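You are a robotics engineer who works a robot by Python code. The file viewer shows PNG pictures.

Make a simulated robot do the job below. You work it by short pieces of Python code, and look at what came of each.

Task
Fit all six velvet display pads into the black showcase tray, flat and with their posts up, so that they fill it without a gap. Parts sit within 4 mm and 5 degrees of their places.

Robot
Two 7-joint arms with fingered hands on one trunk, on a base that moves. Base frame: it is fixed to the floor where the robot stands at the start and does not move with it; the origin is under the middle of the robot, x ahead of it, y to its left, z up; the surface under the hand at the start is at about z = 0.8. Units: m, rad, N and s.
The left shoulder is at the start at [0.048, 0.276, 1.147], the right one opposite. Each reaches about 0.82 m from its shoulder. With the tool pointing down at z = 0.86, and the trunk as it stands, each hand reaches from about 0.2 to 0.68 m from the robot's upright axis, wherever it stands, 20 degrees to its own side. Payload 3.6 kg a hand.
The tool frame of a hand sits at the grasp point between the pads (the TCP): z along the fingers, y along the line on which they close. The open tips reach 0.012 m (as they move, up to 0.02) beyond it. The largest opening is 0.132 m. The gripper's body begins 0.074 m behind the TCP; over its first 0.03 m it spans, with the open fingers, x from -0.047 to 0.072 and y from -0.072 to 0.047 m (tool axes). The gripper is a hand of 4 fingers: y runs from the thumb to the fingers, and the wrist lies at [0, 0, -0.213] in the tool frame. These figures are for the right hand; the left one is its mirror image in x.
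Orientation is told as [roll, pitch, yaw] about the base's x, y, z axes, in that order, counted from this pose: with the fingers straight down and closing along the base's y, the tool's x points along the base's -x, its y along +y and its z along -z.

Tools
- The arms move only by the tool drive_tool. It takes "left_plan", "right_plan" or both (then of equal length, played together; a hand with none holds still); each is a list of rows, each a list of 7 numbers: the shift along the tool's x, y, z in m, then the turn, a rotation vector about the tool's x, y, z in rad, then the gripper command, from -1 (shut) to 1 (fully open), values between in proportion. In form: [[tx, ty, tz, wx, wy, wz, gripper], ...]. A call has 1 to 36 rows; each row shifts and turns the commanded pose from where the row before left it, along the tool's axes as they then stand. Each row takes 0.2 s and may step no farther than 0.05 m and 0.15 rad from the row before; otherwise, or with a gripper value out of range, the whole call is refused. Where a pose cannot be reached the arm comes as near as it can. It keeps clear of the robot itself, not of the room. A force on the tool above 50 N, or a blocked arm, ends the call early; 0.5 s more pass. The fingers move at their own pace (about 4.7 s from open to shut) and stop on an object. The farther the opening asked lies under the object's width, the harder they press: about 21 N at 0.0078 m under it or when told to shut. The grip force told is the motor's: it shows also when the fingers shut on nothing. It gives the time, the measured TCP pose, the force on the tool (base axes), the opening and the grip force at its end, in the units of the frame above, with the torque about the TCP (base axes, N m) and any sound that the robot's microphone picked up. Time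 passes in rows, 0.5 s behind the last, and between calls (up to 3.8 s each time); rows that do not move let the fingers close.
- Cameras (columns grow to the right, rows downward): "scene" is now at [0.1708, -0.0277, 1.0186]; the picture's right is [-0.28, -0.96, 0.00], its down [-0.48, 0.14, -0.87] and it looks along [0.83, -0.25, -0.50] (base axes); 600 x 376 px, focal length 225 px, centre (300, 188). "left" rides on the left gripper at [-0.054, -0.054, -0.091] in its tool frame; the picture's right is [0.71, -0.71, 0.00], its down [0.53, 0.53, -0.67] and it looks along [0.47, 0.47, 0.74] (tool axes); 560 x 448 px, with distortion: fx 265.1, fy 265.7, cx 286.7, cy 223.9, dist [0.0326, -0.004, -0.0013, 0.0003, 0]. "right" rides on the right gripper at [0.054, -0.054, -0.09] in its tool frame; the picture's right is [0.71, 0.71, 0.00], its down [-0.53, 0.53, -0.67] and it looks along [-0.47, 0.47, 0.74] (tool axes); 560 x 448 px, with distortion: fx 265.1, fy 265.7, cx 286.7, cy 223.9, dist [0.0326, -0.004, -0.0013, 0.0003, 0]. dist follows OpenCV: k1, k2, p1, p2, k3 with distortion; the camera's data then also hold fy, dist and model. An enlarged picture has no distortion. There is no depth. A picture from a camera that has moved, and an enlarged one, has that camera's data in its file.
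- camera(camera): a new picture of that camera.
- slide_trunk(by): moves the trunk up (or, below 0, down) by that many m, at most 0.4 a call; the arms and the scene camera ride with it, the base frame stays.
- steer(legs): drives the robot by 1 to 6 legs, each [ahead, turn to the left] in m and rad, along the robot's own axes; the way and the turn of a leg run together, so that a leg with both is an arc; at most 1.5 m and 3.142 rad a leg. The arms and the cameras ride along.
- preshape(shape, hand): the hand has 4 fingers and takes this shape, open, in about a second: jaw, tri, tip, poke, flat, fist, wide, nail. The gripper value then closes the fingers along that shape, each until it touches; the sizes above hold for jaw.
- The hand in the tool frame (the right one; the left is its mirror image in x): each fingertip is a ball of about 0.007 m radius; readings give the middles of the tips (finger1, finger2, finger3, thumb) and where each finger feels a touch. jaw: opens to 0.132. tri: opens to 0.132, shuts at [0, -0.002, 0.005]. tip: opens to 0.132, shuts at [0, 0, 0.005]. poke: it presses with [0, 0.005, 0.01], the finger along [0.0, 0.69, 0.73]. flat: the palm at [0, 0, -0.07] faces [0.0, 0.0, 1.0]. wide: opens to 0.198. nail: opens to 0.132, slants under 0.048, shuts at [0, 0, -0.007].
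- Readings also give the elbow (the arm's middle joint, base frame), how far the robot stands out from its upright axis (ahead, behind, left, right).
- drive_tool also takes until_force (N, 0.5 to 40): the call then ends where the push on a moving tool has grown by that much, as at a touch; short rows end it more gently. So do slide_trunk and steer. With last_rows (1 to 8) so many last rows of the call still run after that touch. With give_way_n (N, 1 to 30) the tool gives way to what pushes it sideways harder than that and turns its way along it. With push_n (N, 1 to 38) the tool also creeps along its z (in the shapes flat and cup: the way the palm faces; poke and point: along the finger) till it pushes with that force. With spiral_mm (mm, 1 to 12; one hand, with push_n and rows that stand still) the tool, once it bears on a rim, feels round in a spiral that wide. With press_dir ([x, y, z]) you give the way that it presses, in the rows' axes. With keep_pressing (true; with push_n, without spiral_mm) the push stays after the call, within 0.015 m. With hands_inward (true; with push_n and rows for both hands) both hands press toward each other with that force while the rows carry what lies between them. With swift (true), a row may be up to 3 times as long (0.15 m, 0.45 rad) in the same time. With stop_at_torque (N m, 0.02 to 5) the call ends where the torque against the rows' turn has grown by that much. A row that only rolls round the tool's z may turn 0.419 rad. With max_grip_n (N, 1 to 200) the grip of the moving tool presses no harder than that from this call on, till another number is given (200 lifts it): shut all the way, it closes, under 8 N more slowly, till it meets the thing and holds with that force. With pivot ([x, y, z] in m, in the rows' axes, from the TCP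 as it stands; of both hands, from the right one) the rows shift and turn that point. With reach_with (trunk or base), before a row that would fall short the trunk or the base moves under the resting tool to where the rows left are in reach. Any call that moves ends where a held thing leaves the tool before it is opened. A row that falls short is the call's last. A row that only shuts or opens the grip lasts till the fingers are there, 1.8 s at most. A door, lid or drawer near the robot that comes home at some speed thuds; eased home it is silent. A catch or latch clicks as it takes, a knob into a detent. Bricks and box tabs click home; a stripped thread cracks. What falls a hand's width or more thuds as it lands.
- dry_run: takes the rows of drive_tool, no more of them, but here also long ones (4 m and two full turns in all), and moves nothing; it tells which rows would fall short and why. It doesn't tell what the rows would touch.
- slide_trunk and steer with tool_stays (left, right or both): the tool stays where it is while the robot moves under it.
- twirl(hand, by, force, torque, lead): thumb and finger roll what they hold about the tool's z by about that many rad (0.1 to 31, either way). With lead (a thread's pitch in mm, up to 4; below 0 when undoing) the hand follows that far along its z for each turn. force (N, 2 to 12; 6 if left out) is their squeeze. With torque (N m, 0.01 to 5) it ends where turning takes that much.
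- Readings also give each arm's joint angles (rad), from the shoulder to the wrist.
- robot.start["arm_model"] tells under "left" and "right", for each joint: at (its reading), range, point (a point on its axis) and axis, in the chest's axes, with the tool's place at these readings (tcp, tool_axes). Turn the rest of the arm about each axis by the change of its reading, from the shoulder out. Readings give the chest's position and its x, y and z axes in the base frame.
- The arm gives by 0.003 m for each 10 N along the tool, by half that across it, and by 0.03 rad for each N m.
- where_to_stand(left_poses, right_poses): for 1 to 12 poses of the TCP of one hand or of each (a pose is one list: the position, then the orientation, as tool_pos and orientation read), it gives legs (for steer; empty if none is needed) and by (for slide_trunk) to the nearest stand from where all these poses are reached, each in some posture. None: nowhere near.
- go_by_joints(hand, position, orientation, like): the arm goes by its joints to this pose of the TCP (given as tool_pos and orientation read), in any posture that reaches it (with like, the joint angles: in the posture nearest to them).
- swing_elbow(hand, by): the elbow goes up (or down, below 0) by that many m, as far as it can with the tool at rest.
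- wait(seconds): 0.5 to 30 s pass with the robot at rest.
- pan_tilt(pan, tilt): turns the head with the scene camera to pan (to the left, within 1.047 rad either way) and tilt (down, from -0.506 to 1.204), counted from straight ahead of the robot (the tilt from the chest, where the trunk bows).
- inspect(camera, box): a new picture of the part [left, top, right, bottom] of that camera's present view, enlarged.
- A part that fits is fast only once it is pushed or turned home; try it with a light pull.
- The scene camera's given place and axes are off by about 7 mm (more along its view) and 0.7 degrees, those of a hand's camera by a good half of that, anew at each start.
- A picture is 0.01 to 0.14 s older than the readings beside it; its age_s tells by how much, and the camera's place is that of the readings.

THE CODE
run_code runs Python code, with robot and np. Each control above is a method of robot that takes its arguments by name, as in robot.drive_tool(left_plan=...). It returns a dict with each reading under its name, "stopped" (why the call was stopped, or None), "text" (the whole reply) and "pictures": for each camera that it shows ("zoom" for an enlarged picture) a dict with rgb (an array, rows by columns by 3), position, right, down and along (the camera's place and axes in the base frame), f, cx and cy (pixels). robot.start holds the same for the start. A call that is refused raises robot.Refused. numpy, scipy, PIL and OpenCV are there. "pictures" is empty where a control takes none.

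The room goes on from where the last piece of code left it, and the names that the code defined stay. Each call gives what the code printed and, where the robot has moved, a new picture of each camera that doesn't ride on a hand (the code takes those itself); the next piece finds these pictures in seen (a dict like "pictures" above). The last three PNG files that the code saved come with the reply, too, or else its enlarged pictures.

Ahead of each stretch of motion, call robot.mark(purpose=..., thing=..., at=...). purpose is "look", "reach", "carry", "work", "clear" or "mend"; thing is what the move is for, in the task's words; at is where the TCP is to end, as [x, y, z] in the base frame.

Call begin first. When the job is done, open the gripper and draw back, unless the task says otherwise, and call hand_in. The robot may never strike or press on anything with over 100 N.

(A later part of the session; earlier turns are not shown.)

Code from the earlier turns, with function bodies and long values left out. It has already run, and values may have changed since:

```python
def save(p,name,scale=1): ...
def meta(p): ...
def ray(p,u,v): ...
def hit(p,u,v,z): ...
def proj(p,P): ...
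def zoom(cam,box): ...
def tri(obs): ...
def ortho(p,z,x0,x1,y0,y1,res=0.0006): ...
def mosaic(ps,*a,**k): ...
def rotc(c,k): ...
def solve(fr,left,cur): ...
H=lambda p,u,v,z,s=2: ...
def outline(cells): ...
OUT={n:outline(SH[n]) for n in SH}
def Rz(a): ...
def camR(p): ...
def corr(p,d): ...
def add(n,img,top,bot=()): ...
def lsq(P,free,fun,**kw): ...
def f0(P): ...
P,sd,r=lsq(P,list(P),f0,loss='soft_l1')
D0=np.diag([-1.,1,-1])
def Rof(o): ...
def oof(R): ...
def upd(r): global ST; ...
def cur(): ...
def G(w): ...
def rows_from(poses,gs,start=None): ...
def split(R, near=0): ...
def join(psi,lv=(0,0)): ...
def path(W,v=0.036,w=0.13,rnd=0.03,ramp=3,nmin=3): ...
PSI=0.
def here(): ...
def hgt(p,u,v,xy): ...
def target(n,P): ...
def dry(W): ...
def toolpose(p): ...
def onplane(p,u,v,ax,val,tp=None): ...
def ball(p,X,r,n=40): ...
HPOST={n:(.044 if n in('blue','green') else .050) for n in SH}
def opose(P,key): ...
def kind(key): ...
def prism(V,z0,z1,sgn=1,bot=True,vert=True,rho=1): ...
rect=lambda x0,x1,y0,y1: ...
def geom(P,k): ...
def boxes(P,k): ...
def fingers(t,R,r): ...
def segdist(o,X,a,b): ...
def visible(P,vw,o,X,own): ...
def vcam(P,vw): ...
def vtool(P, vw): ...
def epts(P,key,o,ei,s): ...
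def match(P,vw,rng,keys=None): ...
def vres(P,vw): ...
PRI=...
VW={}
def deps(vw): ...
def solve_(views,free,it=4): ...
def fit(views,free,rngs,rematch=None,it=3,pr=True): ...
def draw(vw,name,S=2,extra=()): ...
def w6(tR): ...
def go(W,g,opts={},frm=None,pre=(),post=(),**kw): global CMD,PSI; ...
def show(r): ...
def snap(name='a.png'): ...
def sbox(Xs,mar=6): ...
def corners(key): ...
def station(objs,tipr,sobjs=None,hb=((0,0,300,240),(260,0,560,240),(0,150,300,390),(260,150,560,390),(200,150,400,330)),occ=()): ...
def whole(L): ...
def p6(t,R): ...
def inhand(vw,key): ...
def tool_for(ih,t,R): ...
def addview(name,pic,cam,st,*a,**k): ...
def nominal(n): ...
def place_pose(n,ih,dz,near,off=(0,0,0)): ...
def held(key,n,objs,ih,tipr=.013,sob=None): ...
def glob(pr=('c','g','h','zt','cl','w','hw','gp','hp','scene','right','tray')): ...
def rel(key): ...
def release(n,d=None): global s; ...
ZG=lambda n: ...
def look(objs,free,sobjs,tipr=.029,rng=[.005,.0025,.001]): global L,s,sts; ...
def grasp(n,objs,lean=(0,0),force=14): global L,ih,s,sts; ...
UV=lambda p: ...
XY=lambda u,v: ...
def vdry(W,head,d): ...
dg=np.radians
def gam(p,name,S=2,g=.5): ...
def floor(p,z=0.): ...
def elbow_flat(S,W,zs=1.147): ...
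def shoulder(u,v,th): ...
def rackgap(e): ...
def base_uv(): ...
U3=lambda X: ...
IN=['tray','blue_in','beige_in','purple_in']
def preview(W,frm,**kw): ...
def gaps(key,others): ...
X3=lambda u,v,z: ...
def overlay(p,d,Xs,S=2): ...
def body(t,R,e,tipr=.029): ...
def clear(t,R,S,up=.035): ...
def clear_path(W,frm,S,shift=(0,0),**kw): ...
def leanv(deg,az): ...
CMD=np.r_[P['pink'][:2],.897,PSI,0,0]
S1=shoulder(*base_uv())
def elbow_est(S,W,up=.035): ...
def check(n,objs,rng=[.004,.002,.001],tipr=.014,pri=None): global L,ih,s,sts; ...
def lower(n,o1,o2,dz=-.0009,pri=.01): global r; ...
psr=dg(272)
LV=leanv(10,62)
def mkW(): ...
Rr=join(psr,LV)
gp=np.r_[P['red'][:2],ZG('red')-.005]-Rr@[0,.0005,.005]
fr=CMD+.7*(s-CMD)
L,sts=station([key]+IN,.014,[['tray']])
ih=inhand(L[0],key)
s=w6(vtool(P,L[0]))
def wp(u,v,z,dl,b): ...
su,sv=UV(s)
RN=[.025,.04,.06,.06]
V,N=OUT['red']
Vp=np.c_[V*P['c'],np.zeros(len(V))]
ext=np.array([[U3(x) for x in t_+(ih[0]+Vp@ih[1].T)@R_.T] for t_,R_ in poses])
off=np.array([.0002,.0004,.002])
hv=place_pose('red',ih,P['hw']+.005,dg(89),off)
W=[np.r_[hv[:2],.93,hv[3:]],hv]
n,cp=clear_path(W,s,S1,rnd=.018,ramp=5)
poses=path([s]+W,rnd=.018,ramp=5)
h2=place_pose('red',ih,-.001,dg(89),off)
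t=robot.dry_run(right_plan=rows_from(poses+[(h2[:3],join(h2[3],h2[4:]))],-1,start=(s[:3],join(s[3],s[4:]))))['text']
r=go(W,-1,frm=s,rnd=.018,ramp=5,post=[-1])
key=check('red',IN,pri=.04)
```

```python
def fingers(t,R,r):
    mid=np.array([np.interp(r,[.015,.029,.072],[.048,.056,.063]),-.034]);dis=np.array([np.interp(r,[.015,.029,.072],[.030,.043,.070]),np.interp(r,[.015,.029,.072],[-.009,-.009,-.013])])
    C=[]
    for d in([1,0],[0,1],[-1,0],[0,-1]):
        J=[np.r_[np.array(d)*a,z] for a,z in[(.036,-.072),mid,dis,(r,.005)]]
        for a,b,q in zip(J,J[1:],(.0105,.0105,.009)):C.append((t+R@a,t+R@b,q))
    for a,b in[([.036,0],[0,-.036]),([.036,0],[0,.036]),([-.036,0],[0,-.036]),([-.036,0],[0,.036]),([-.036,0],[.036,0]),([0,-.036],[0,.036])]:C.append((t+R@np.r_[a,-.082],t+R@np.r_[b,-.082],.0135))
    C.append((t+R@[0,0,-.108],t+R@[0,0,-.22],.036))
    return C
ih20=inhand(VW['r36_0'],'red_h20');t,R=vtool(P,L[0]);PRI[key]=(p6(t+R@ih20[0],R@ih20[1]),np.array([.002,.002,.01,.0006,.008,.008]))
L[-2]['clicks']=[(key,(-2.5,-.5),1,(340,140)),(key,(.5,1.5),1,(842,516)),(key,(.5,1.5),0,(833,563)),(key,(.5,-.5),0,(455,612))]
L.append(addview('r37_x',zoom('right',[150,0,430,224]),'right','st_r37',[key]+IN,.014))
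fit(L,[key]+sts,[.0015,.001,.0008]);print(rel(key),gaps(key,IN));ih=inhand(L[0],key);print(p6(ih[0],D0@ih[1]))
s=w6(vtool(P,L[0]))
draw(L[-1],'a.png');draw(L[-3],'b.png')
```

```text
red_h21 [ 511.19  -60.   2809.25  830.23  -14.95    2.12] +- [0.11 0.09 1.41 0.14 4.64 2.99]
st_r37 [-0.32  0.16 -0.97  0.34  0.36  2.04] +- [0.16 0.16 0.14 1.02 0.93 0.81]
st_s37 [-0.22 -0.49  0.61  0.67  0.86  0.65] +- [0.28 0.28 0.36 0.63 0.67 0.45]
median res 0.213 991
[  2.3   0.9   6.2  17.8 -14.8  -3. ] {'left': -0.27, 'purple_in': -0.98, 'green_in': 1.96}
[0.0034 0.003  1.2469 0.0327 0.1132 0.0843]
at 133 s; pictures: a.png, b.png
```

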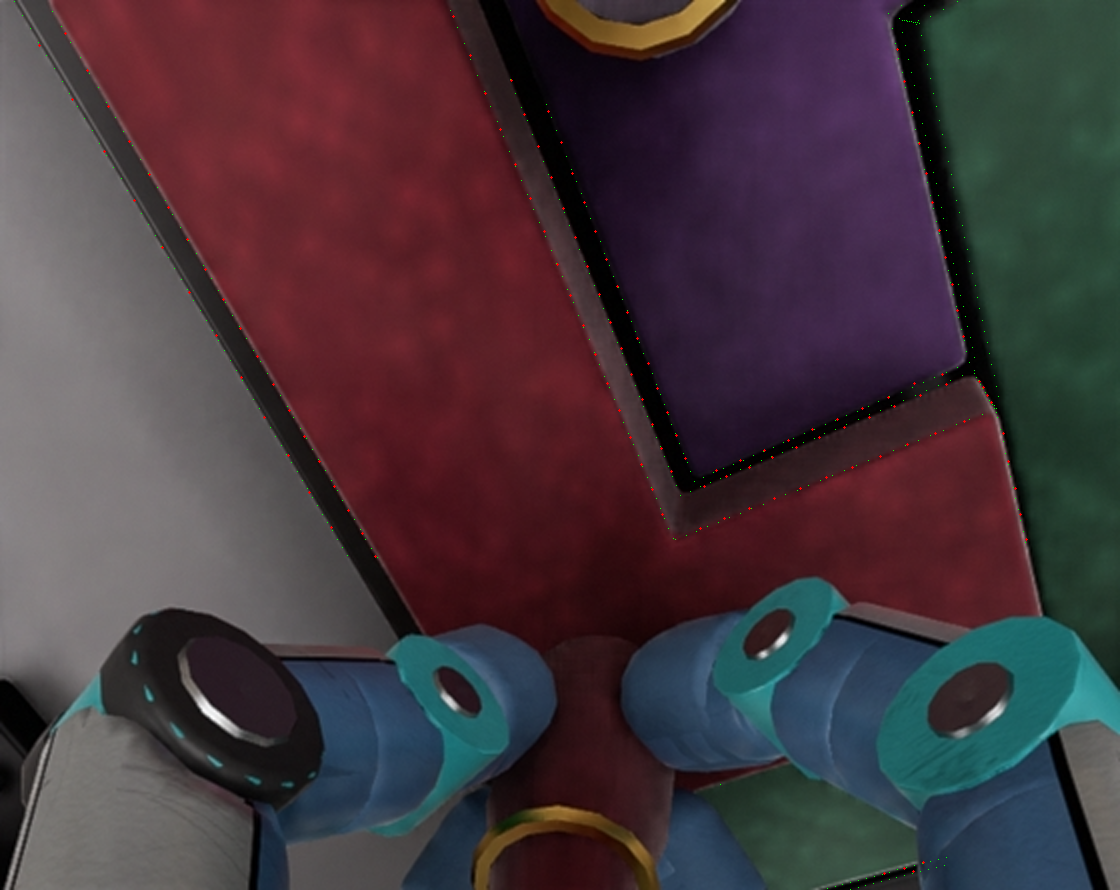

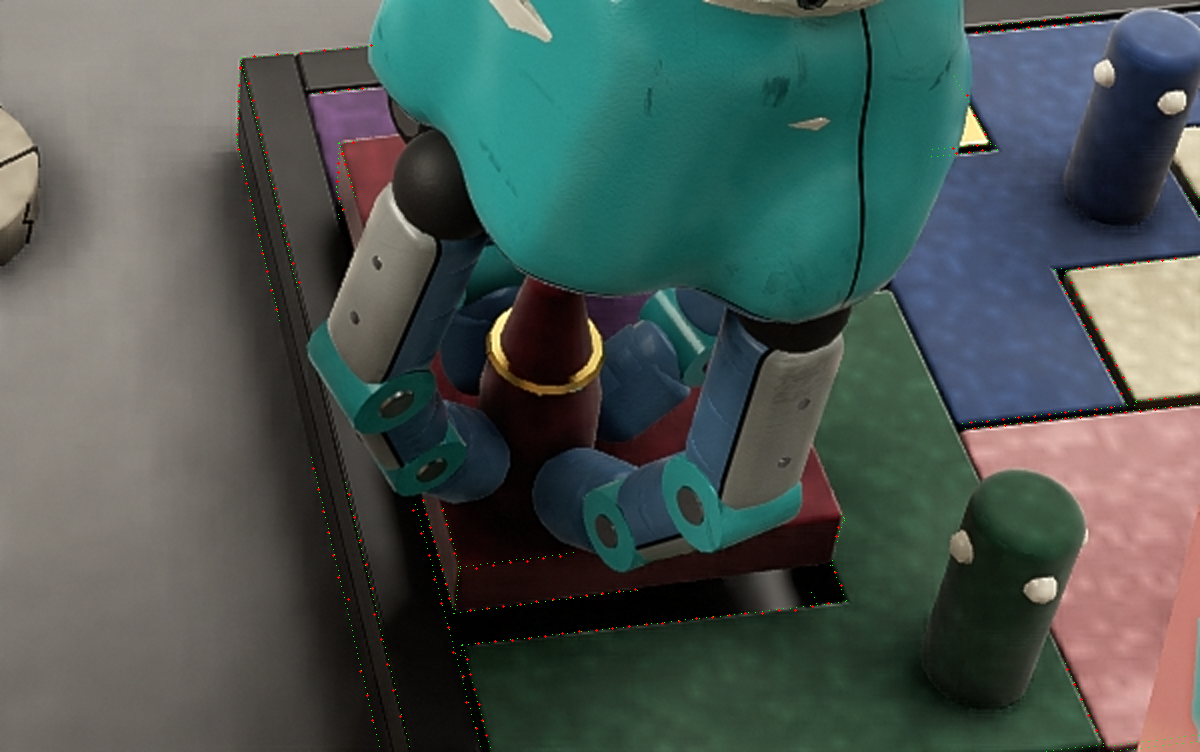

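```python
off=np.array([.0002,.0004,.001])
hv=place_pose('red',ih,P['hw']+.0014,PSI,off)
r=go([hv],-1,frm=s,nmin=2,ramp=1,post=[-1])
key=check('red',IN,rng=[.003,.0015,.001],pri=.004);print(gaps(key,IN));draw(L[-2],'b.png');draw(whole(L),'a.png')
```

```text
3 rows; err [-2.7 -0.4  1.4  0.2 -0.   4.4]
clock: 133.8
right_tool_pos: [0.5057, -0.0596, 0.8618]
right_orientation: [-0.109, -0.084, 1.562]
right_contact_force: [-0.6, -0.1, -0.8]
right_wrist_torque: [-0.01, -0.02, 0.0]
right_finger_gap: 0.0168
right_finger_force: 10.9
right_fingertips: [[0.0149, -0.0003, 0.0054], [-0.0003, 0.013, 0.0048], [-0.0123, -0.0003, 0.0044], [-0.0002, -0.015, 0.0054]]
right_touch: [[0.0101, -0.0008, 0.0054], [0.0005, 0.009, 0.0052], [-0.01, -0.0015, 0.0049], [0.0008, -0.0106, 0.004]]
right_joint angles: [0.096, 1.281, -1.112, 2.215, -2.672, 1.005, 1.791]
right_elbow: [0.4973, -0.3184, 1.2341]
right joints allow a turn about the tool's z of: [2.443, -5.236]
robot x, y, heading: [0.1396, 0.1359, 0.581]
chest position: [0.1393, 0.1343, 1.3441]
stops so far: 2
red_h22 [ 508.4   -60.28 2802.66  827.77   -2.05    4.19] +- [0.12 0.1  1.67 0.16 3.53 2.8 ]
st_r38 [-0.53  0.28 -1.45  0.43  0.41  1.48] +- [0.17 0.17 0.17 1.05 1.   0.88]
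st_s38 [-0.29 -0.41  0.54  0.42  0.7   0.82] +- [0.28 0.28 0.36 0.64 0.67 0.46]
median res 0.241 805
in hand [0.0034 0.003  1.2462 0.0328 0.114  0.0864] 
tool [ 0.5078 -0.0597  0.8608  1.5564  0.0827 -0.1111] vs cmd [-0.6 -0.5  0.4 -0.8 -0.1  3.2] 
rel to place (u,v,yaw,z,rx,ry) [-0.2 -0.3 -0.4 15.4 -3.3  3.3]
{'left': 1.44, 'purple_in': -0.22, 'green_in': 0.79}
at 134 s; pictures: scene, b.png, a.png
```

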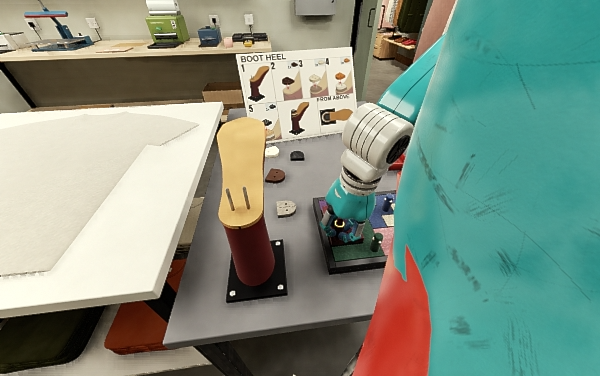

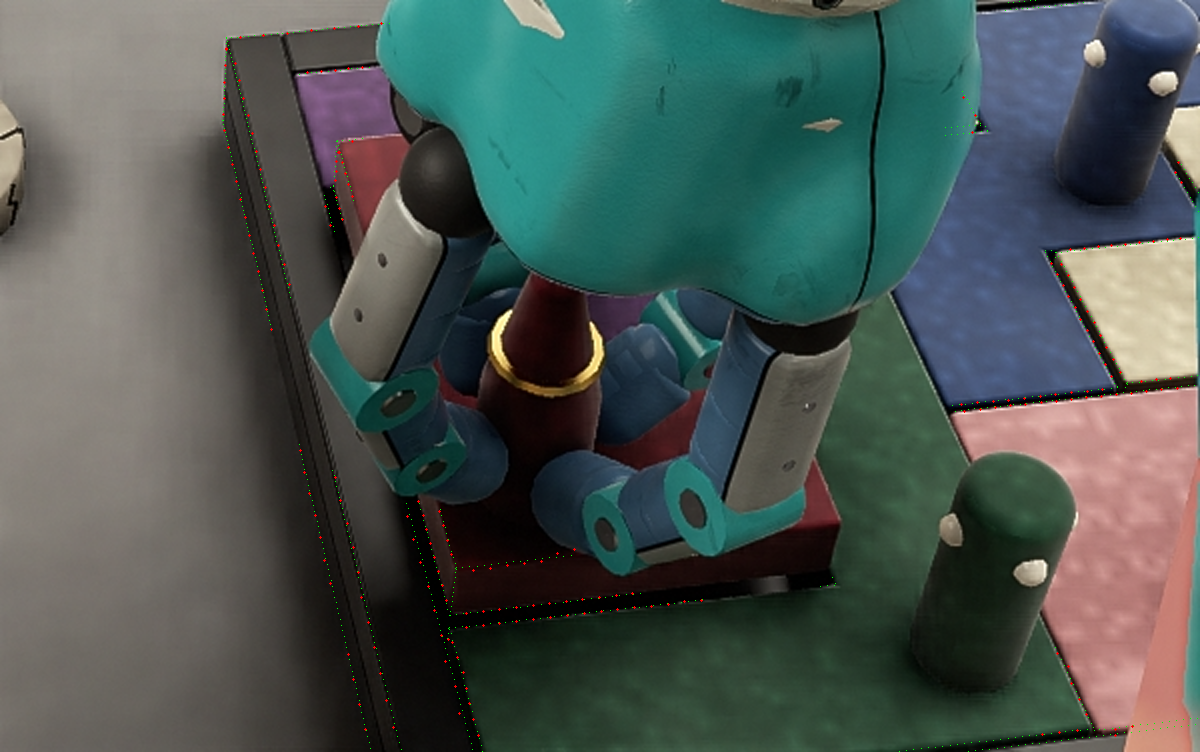

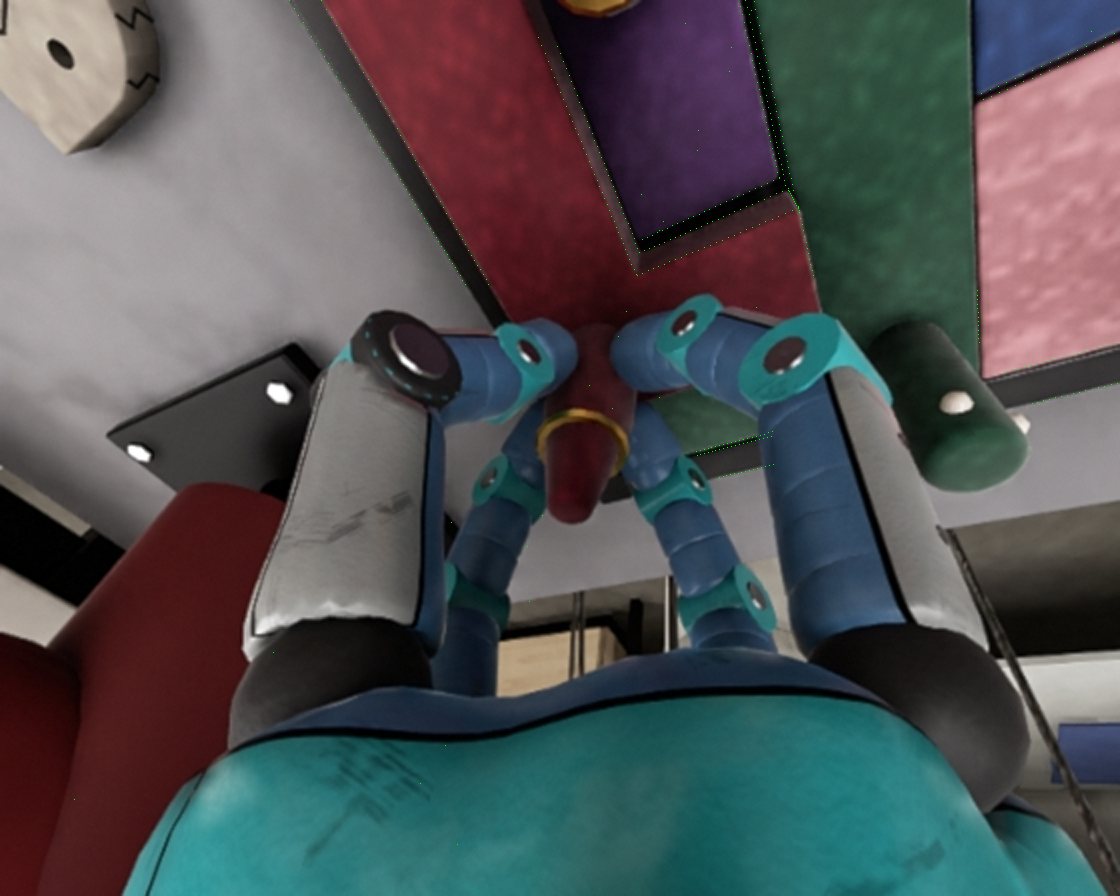

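```python
o=np.array([.0001,.00035,.0005])
h1=place_pose('red',ih,P['hw']+.0008,PSI,o);h2=place_pose('red',ih,P['hw']-.004,PSI,o)
r=go([h1,h2],-1,frm=s,v=.003,w=.03,ramp=2,rnd=.0005,opts=dict(until_force=4))
key=check('red',IN,rng=[.003,.0015,.001],pri=.008);print(gaps(key,IN));draw(L[-2],'b.png');draw(whole(L),'a.png')
```

```text
4 rows; err [-0.6  0.5  1.1 -1.5  0.6 -4.8]
clock: 135.1
right_tool_pos: [0.5076, -0.0587, 0.8562]
right_orientation: [-0.119, -0.087, 1.561]
right_contact_force: [0.1, 0.0, -0.6]
right_wrist_torque: [0.01, 0.03, 0.0]
right_finger_gap: 0.0167
right_finger_force: 10.1
right_fingertips: [[0.0149, -0.0003, 0.0054], [-0.0003, 0.013, 0.0048], [-0.0123, -0.0003, 0.0044], [-0.0002, -0.015, 0.0054]]
right_touch: [[0.0105, -0.0008, 0.0051], [0.0006, 0.0083, 0.0049], [-0.0091, -0.0001, 0.0043], [0.0017, -0.0109, 0.0041]]
right_joint angles: [0.084, 1.265, -1.112, 2.201, -2.7, 1.002, 1.796]
right_elbow: [0.494, -0.319, 1.2296]
right joints allow a turn about the tool's z of: [2.443, -5.236]
robot x, y, heading: [0.1396, 0.1359, 0.581]
chest position: [0.1393, 0.1343, 1.3441]
stops so far: 2
red_h23 [ 507.99  -59.32 2802.52  822.29    2.14   -8.07] +- [0.13 0.14 1.83 0.18 5.94 3.29]
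st_r39 [ 1.2  -0.44 -0.26  0.74  0.19  0.8 ] +- [0.17 0.16 0.17 1.05 1.03 0.9 ]
st_s39 [-0.18 -0.2   0.42  0.02  0.74  0.66] +- [0.28 0.29 0.37 0.66 0.68 0.47]
median res 0.271 717
in hand [0.0033 0.003  1.2464 0.033  0.1124 0.087 ] 
tool [ 0.507  -0.0589  0.8556  1.5564  0.0875 -0.1217] vs cmd [-1.2  0.3  0.5 -1.   2.7 -6.5] 
rel to place (u,v,yaw,z,rx,ry) [-0.9  0.5 -0.6  9.9  4.7 -6.9]
{'left': 0.67, 'purple_in': 0.54, 'green_in': 0.09}
at 135 s; pictures: scene, b.png, a.png
```

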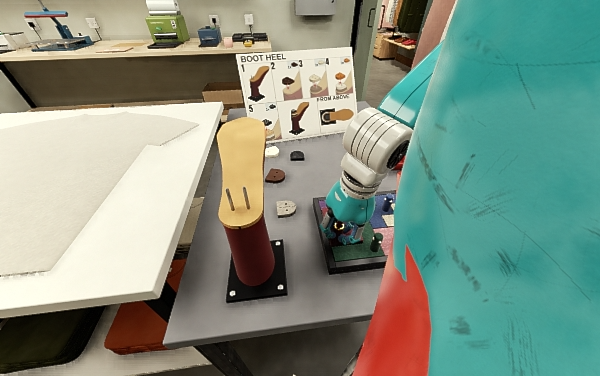

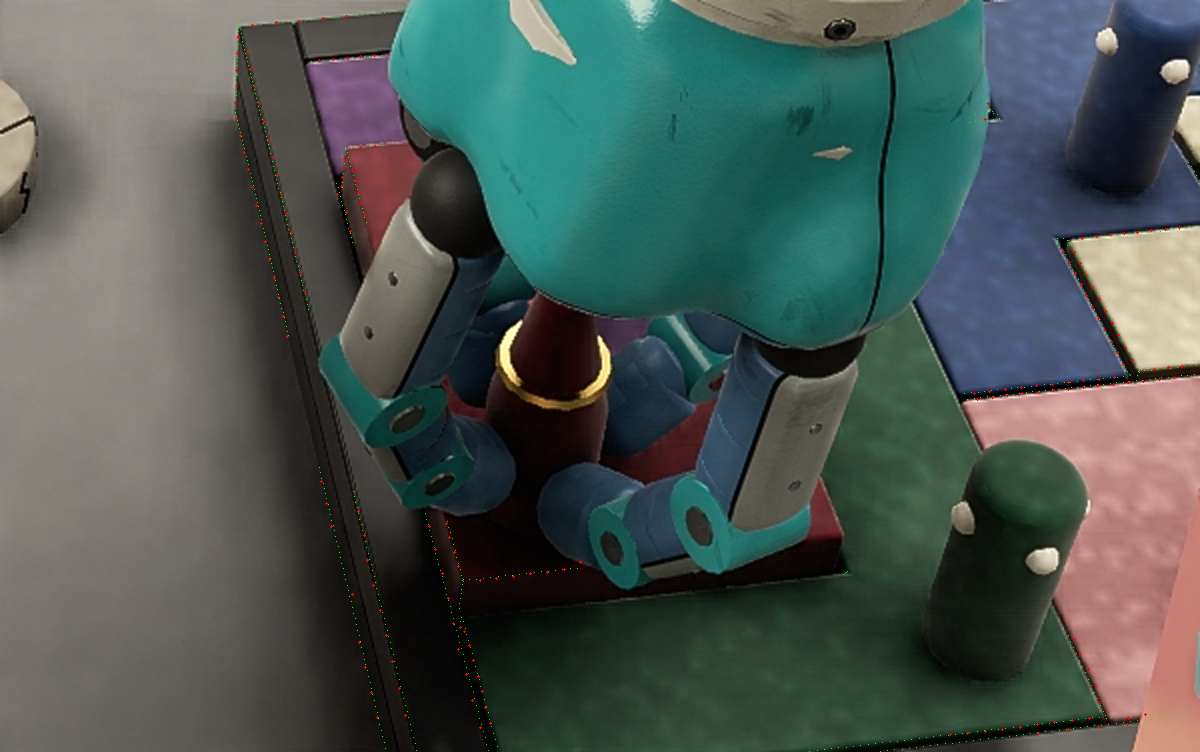

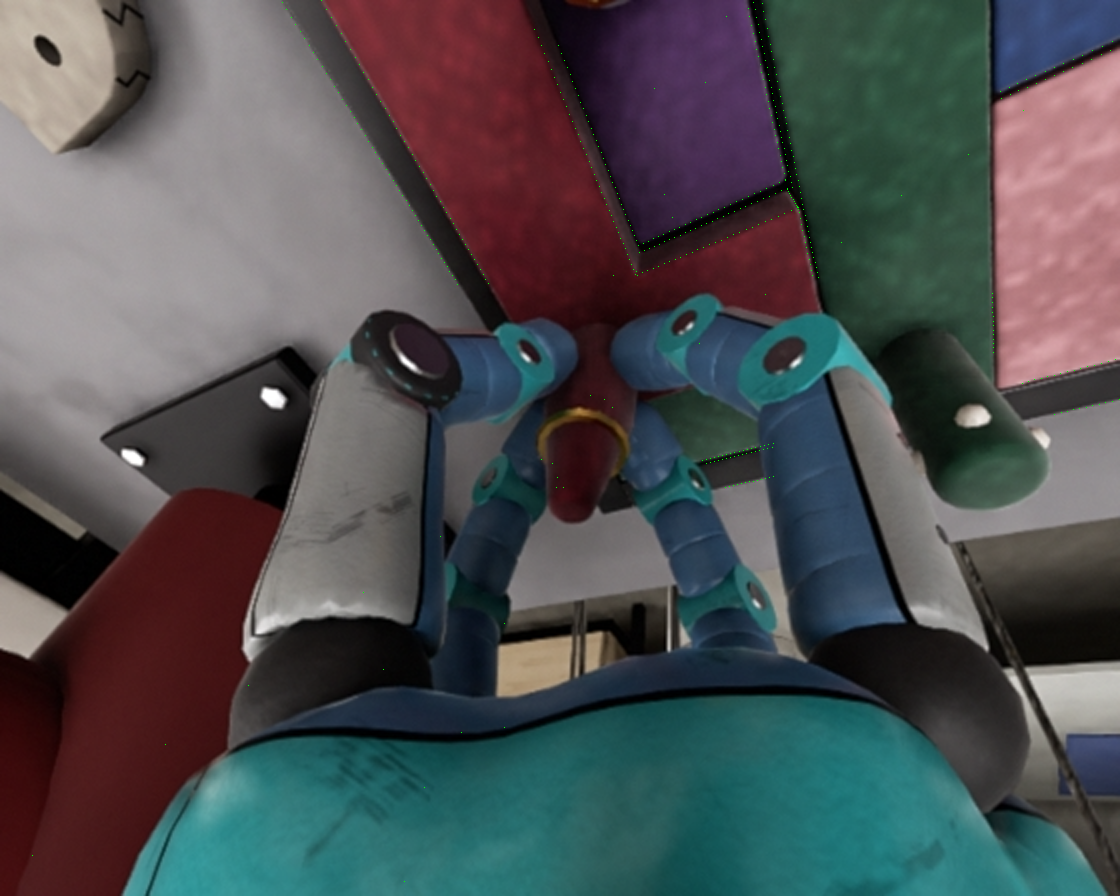

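```python
h2=place_pose('red',ih,-.0009,PSI,np.array([0,.0003,0]))
r=go([h2],-1,frm=s,v=.004,w=.03,ramp=1,opts=dict(until_force=5))
key=check('red',IN,rng=[.002,.001],pri=.006);print(gaps(key,IN));draw(L[-2],'b.png');draw(whole(L),'a.png')
```

```text
4 rows; err [-1.7  0.5  1.  -1.1 -6.9  3.6]
clock: 136.7
right_tool_pos: [0.5064, -0.0588, 0.8458]
right_orientation: [-0.109, -0.08, 1.56]
right_contact_force: [-0.6, -0.5, 0.8]
right_wrist_torque: [0.01, 0.0, -0.01]
right_finger_gap: 0.017
right_finger_force: 12.8
right_fingertips: [[0.0149, -0.0003, 0.0054], [-0.0003, 0.013, 0.0048], [-0.0123, -0.0003, 0.0044], [-0.0002, -0.015, 0.0054]]
right_touch: [[0.0105, -0.0015, 0.0051], [0.0005, 0.0091, 0.005], [-0.009, -0.0018, 0.0034], [-0.0001, -0.0113, 0.0038]]
right_joint angles: [0.087, 1.243, -1.119, 2.159, -2.688, 0.986, 1.775]
right_elbow: [0.493, -0.3153, 1.2224]
right joints allow a turn about the tool's z of: [2.443, -5.236]
robot x, y, heading: [0.1396, 0.1359, 0.581]
chest position: [0.1391, 0.1343, 1.3441]
stops so far: 2
stopped in row 4 (right hand): the force on the tool changed by as much as was asked; the commanded pose now lies on the row's line, as far along as the tool got
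red_h24 [ 508.21  -60.42 2805.2   811.78   -1.79    1.63] +- [0.23 0.14 2.27 0.37 5.71 5.11]
st_r40 [-0.27 -0.99  0.12 -0.17  1.08  2.07] +- [0.17 0.16 0.17 1.07 1.03 0.96]
st_s40 [-0.04 -0.33  0.44  0.38  0.6   0.2 ] +- [0.28 0.28 0.37 0.65 0.69 0.46]
median res 0.274 707
in hand [0.0036 0.0029 1.2485 0.033  0.1105 0.0865] 
tool [ 0.5075 -0.0596  0.8451  1.5567  0.0832 -0.11  ] vs cmd [-0.6 -0.3  0.3  0.  -2.2  3.5] 
rel to place (u,v,yaw,z,rx,ry) [-0.4 -0.5  2.1 -0.6 -2.2  0.9]
{'left': 1.46, 'purple_in': -0.2, 'green_in': 0.62}
at 137 s; pictures: scene, b.png, a.png
```

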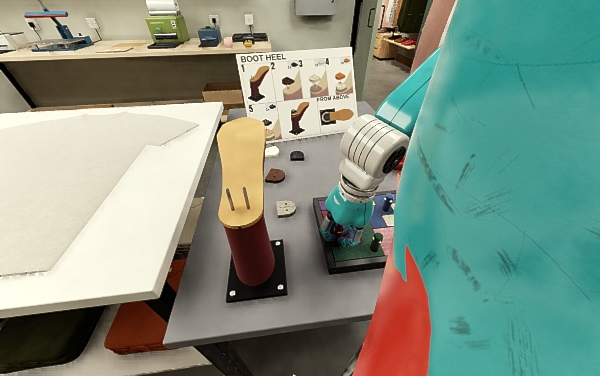

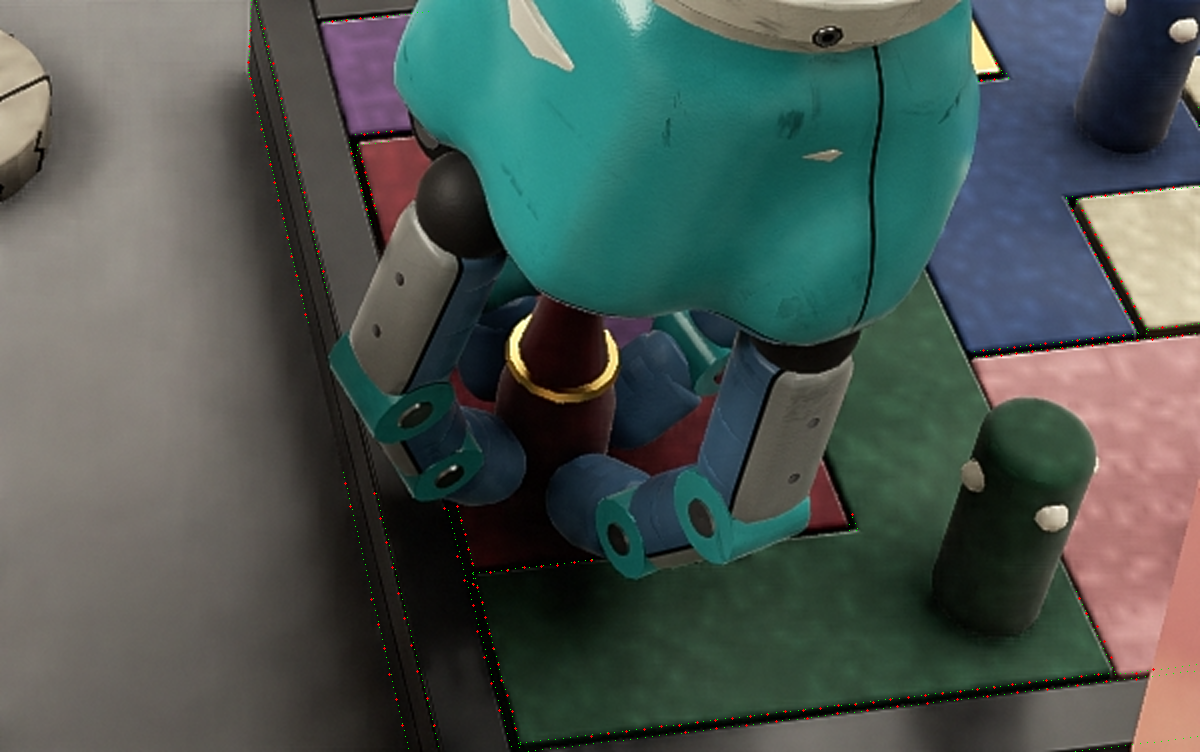

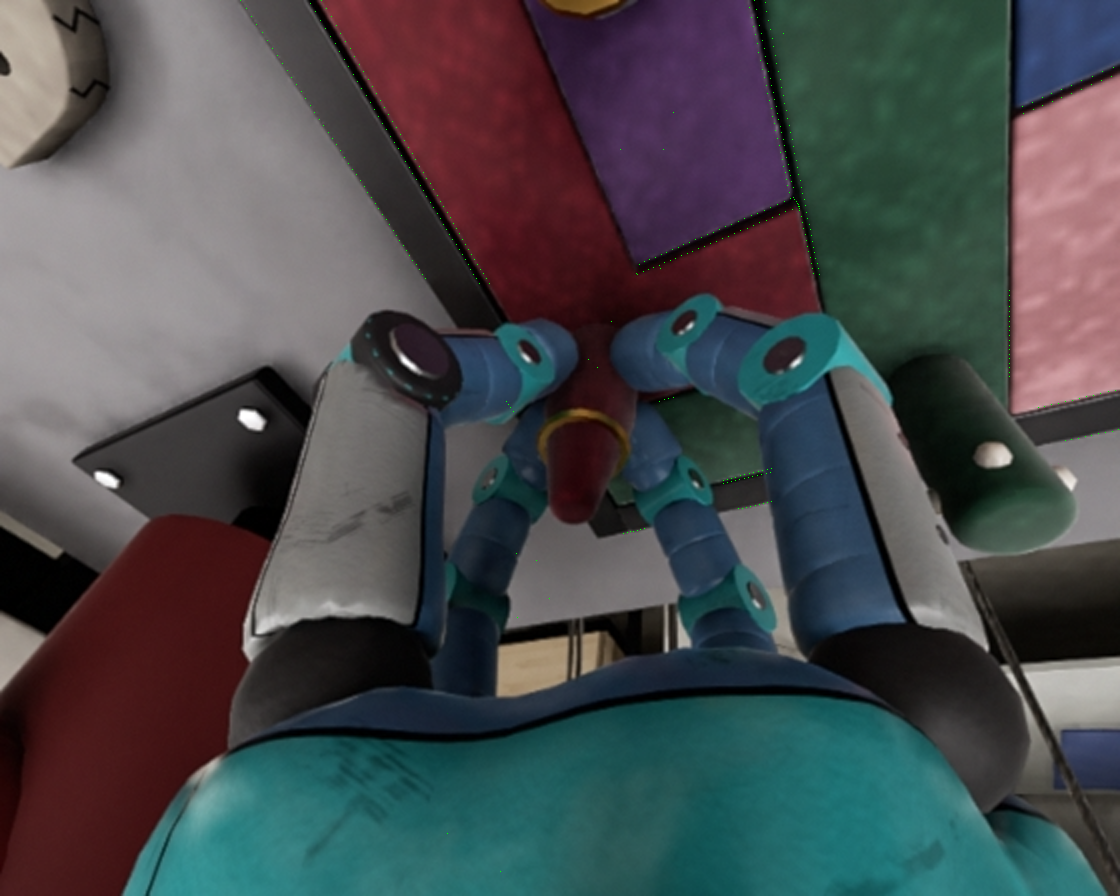

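```python
W=[np.r_[s[:2],.925,s[3:]],np.r_[XY(.62,0.0),1.05,PSI,0,0]]
n,cp=clear_path(W,s,S1,rnd=.02);print(n,cp)
poses=path([s]+W,rnd=.02);t=robot.dry_run(right_plan=rows_from(poses,-1,start=(s[:3],join(s[3],s[4:]))))['text'];print(t)
assert 'every row is in reach' in t and min(cp[k] for k in('wrist','cam','fing','fore','rack'))>.04
r=release('red');assert r['right_finger_gap']>.035
robot.mark(purpose='clear',thing='black showcase tray',at=list(map(float,W[-1][:3])))
r=go(W,[1 if p[0][2]>.91 else G(.045) for p in poses],frm=s,rnd=.02,post=[1])
P['red_in']=nominal('red');IN.append('red_in');PRI.pop('pink_in')
tipr=float(np.abs(np.array(r['right_fingertips'])[:,:2]).max(1).mean())
L,sts=station(IN,tipr,[['tray']],hb=((150,0,450,240),(170,60,370,220),(260,20,460,180)))
fit(L,IN[1:]+sts,[.002,.001,.0008])
for k in IN[1:]:print(k,rel(k)[:3])
save(L[0]['pic'],'a.png',2);save(L[-1]['pic'],'b.png',2)
```

```text
11 {'wrist': 0.093, 'cam': 0.15, 'fing': 0.071, 'fore': 0.176, 'rack': 0.086, 'D': 0.267, '-D': -0.341}
every row is in reach
right fingertips at the last pose, as now bent (base frame): [[0.583, -0.222, 1.046], [0.571, -0.207, 1.046], [0.584, -0.194, 1.046], [0.599, -0.207, 1.046]]
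released: gap 0.0455 [0.1, 0.8, 0.7] None 138.5
12 rows; err [-1.1 -0.1  0.8 -3.7 -2.1 -5. ]
clock: 141.1
right_tool_pos: [0.5836, -0.2063, 1.0508]
right_orientation: [-0.005, 0.002, 1.553]
right_contact_force: [-1.2, -0.5, 0.3]
right_wrist_torque: [-0.03, 0.03, 0.01]
right_finger_gap: 0.1313
right_finger_force: 0.1
right_fingertips: [[0.0729, -0.0002, 0.0045], [-0.0003, 0.0727, 0.005], [-0.0724, 0.0, 0.0054], [0.0001, -0.0722, 0.0046]]
right_joint angles: [0.175, 2.176, -1.047, 2.283, -1.536, 0.578, 0.951]
right_elbow: [0.4646, -0.3163, 1.5078]
right joints allow a turn about the tool's z of: [3.142, -3.84]
robot x, y, heading: [0.1396, 0.1359, 0.581]
chest position: [0.1396, 0.1344, 1.3446]
stops so far: 2
blue_in [  33.68  -50.15 1574.54] +- [0.05 0.05 1.03]
beige_in [   0.41  -84.89 1571.58] +- [0.09 0.06 1.54]
purple_in [  34.63   51.4  4717.11] +- [0.05 0.05 1.07]
green_in [ -67.78   16.91 3142.51] +- [0.07 0.09 1.33]
pink_in [ -68.39  -50.14 4711.85] +- [0.07 0.08 1.58]
red_in [ -33.78   84.88 3139.81] +- [0.07 0.07 1.44]
st_r41 [ 0.15  0.2  -1.09  1.74  1.67 -0.98] +- [0.22 0.28 0.16 0.77 0.65 0.38]
st_s41 [-0.2   0.19  0.5  -0.45  0.62  0.  ] +- [0.28 0.3  0.39 0.66 0.68 0.52]
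median res 0.268 2582
blue_in [-0.2  0.7  3.7]
beige_in [ 0.4 -0.1  0.8]
purple_in [0.7 0.5 4.7]
green_in [ 0.  -0.   0.9]
pink_in [-0.6  0.7 -0.5]
red_in [ 0.1  0.1 -1.8]
at 141 s; pictures: scene, a.png, b.png
```

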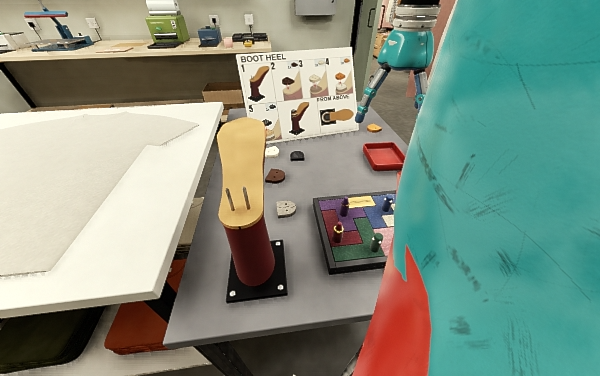

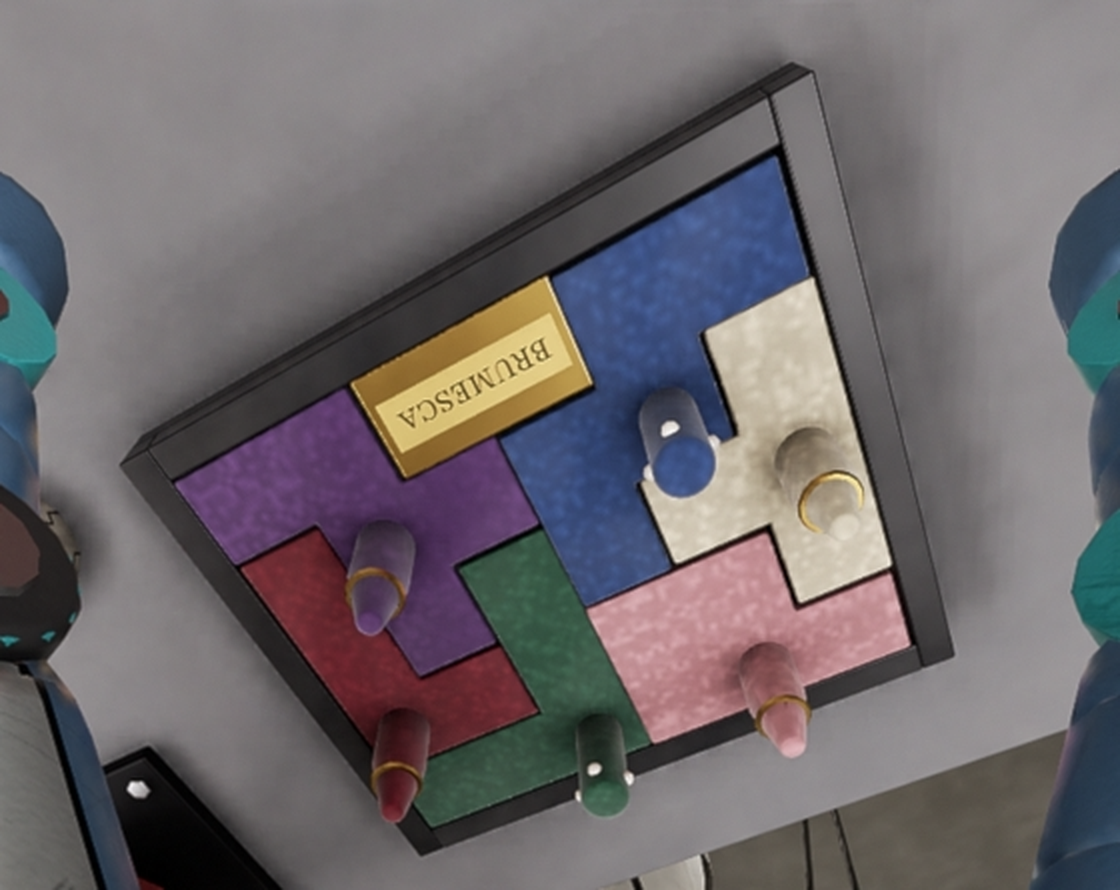

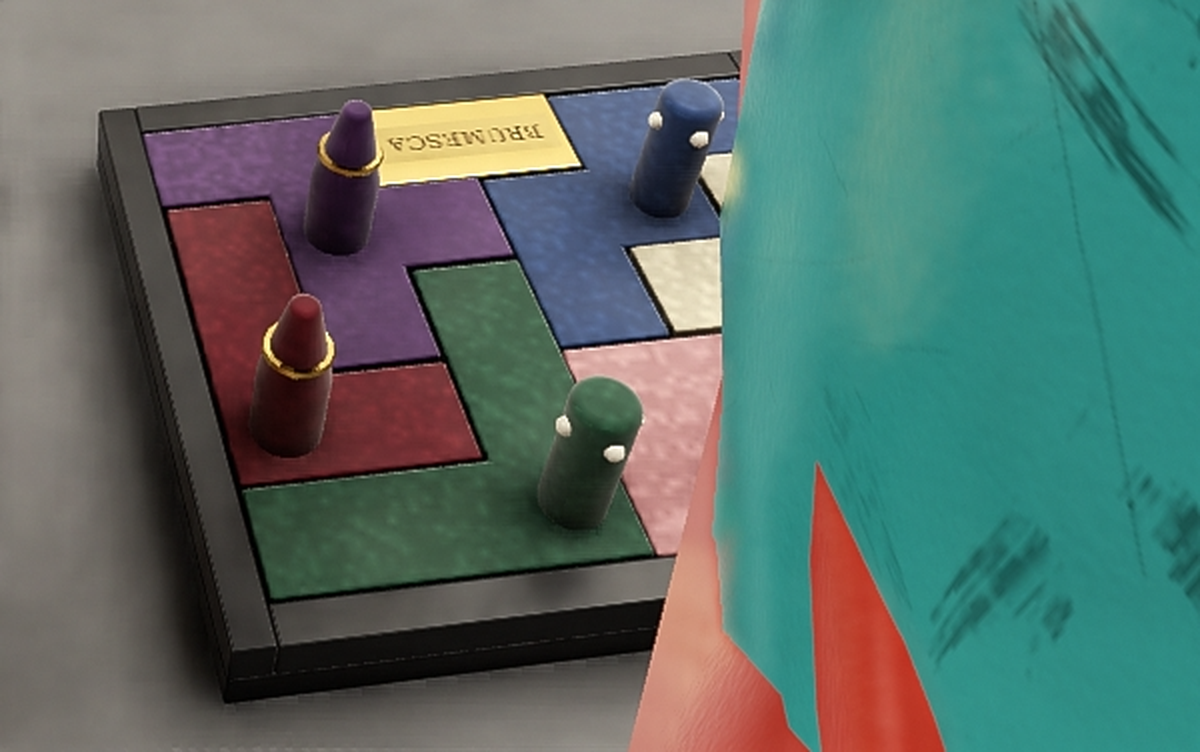

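Request:
hand_in()

```text
Handed in.
```

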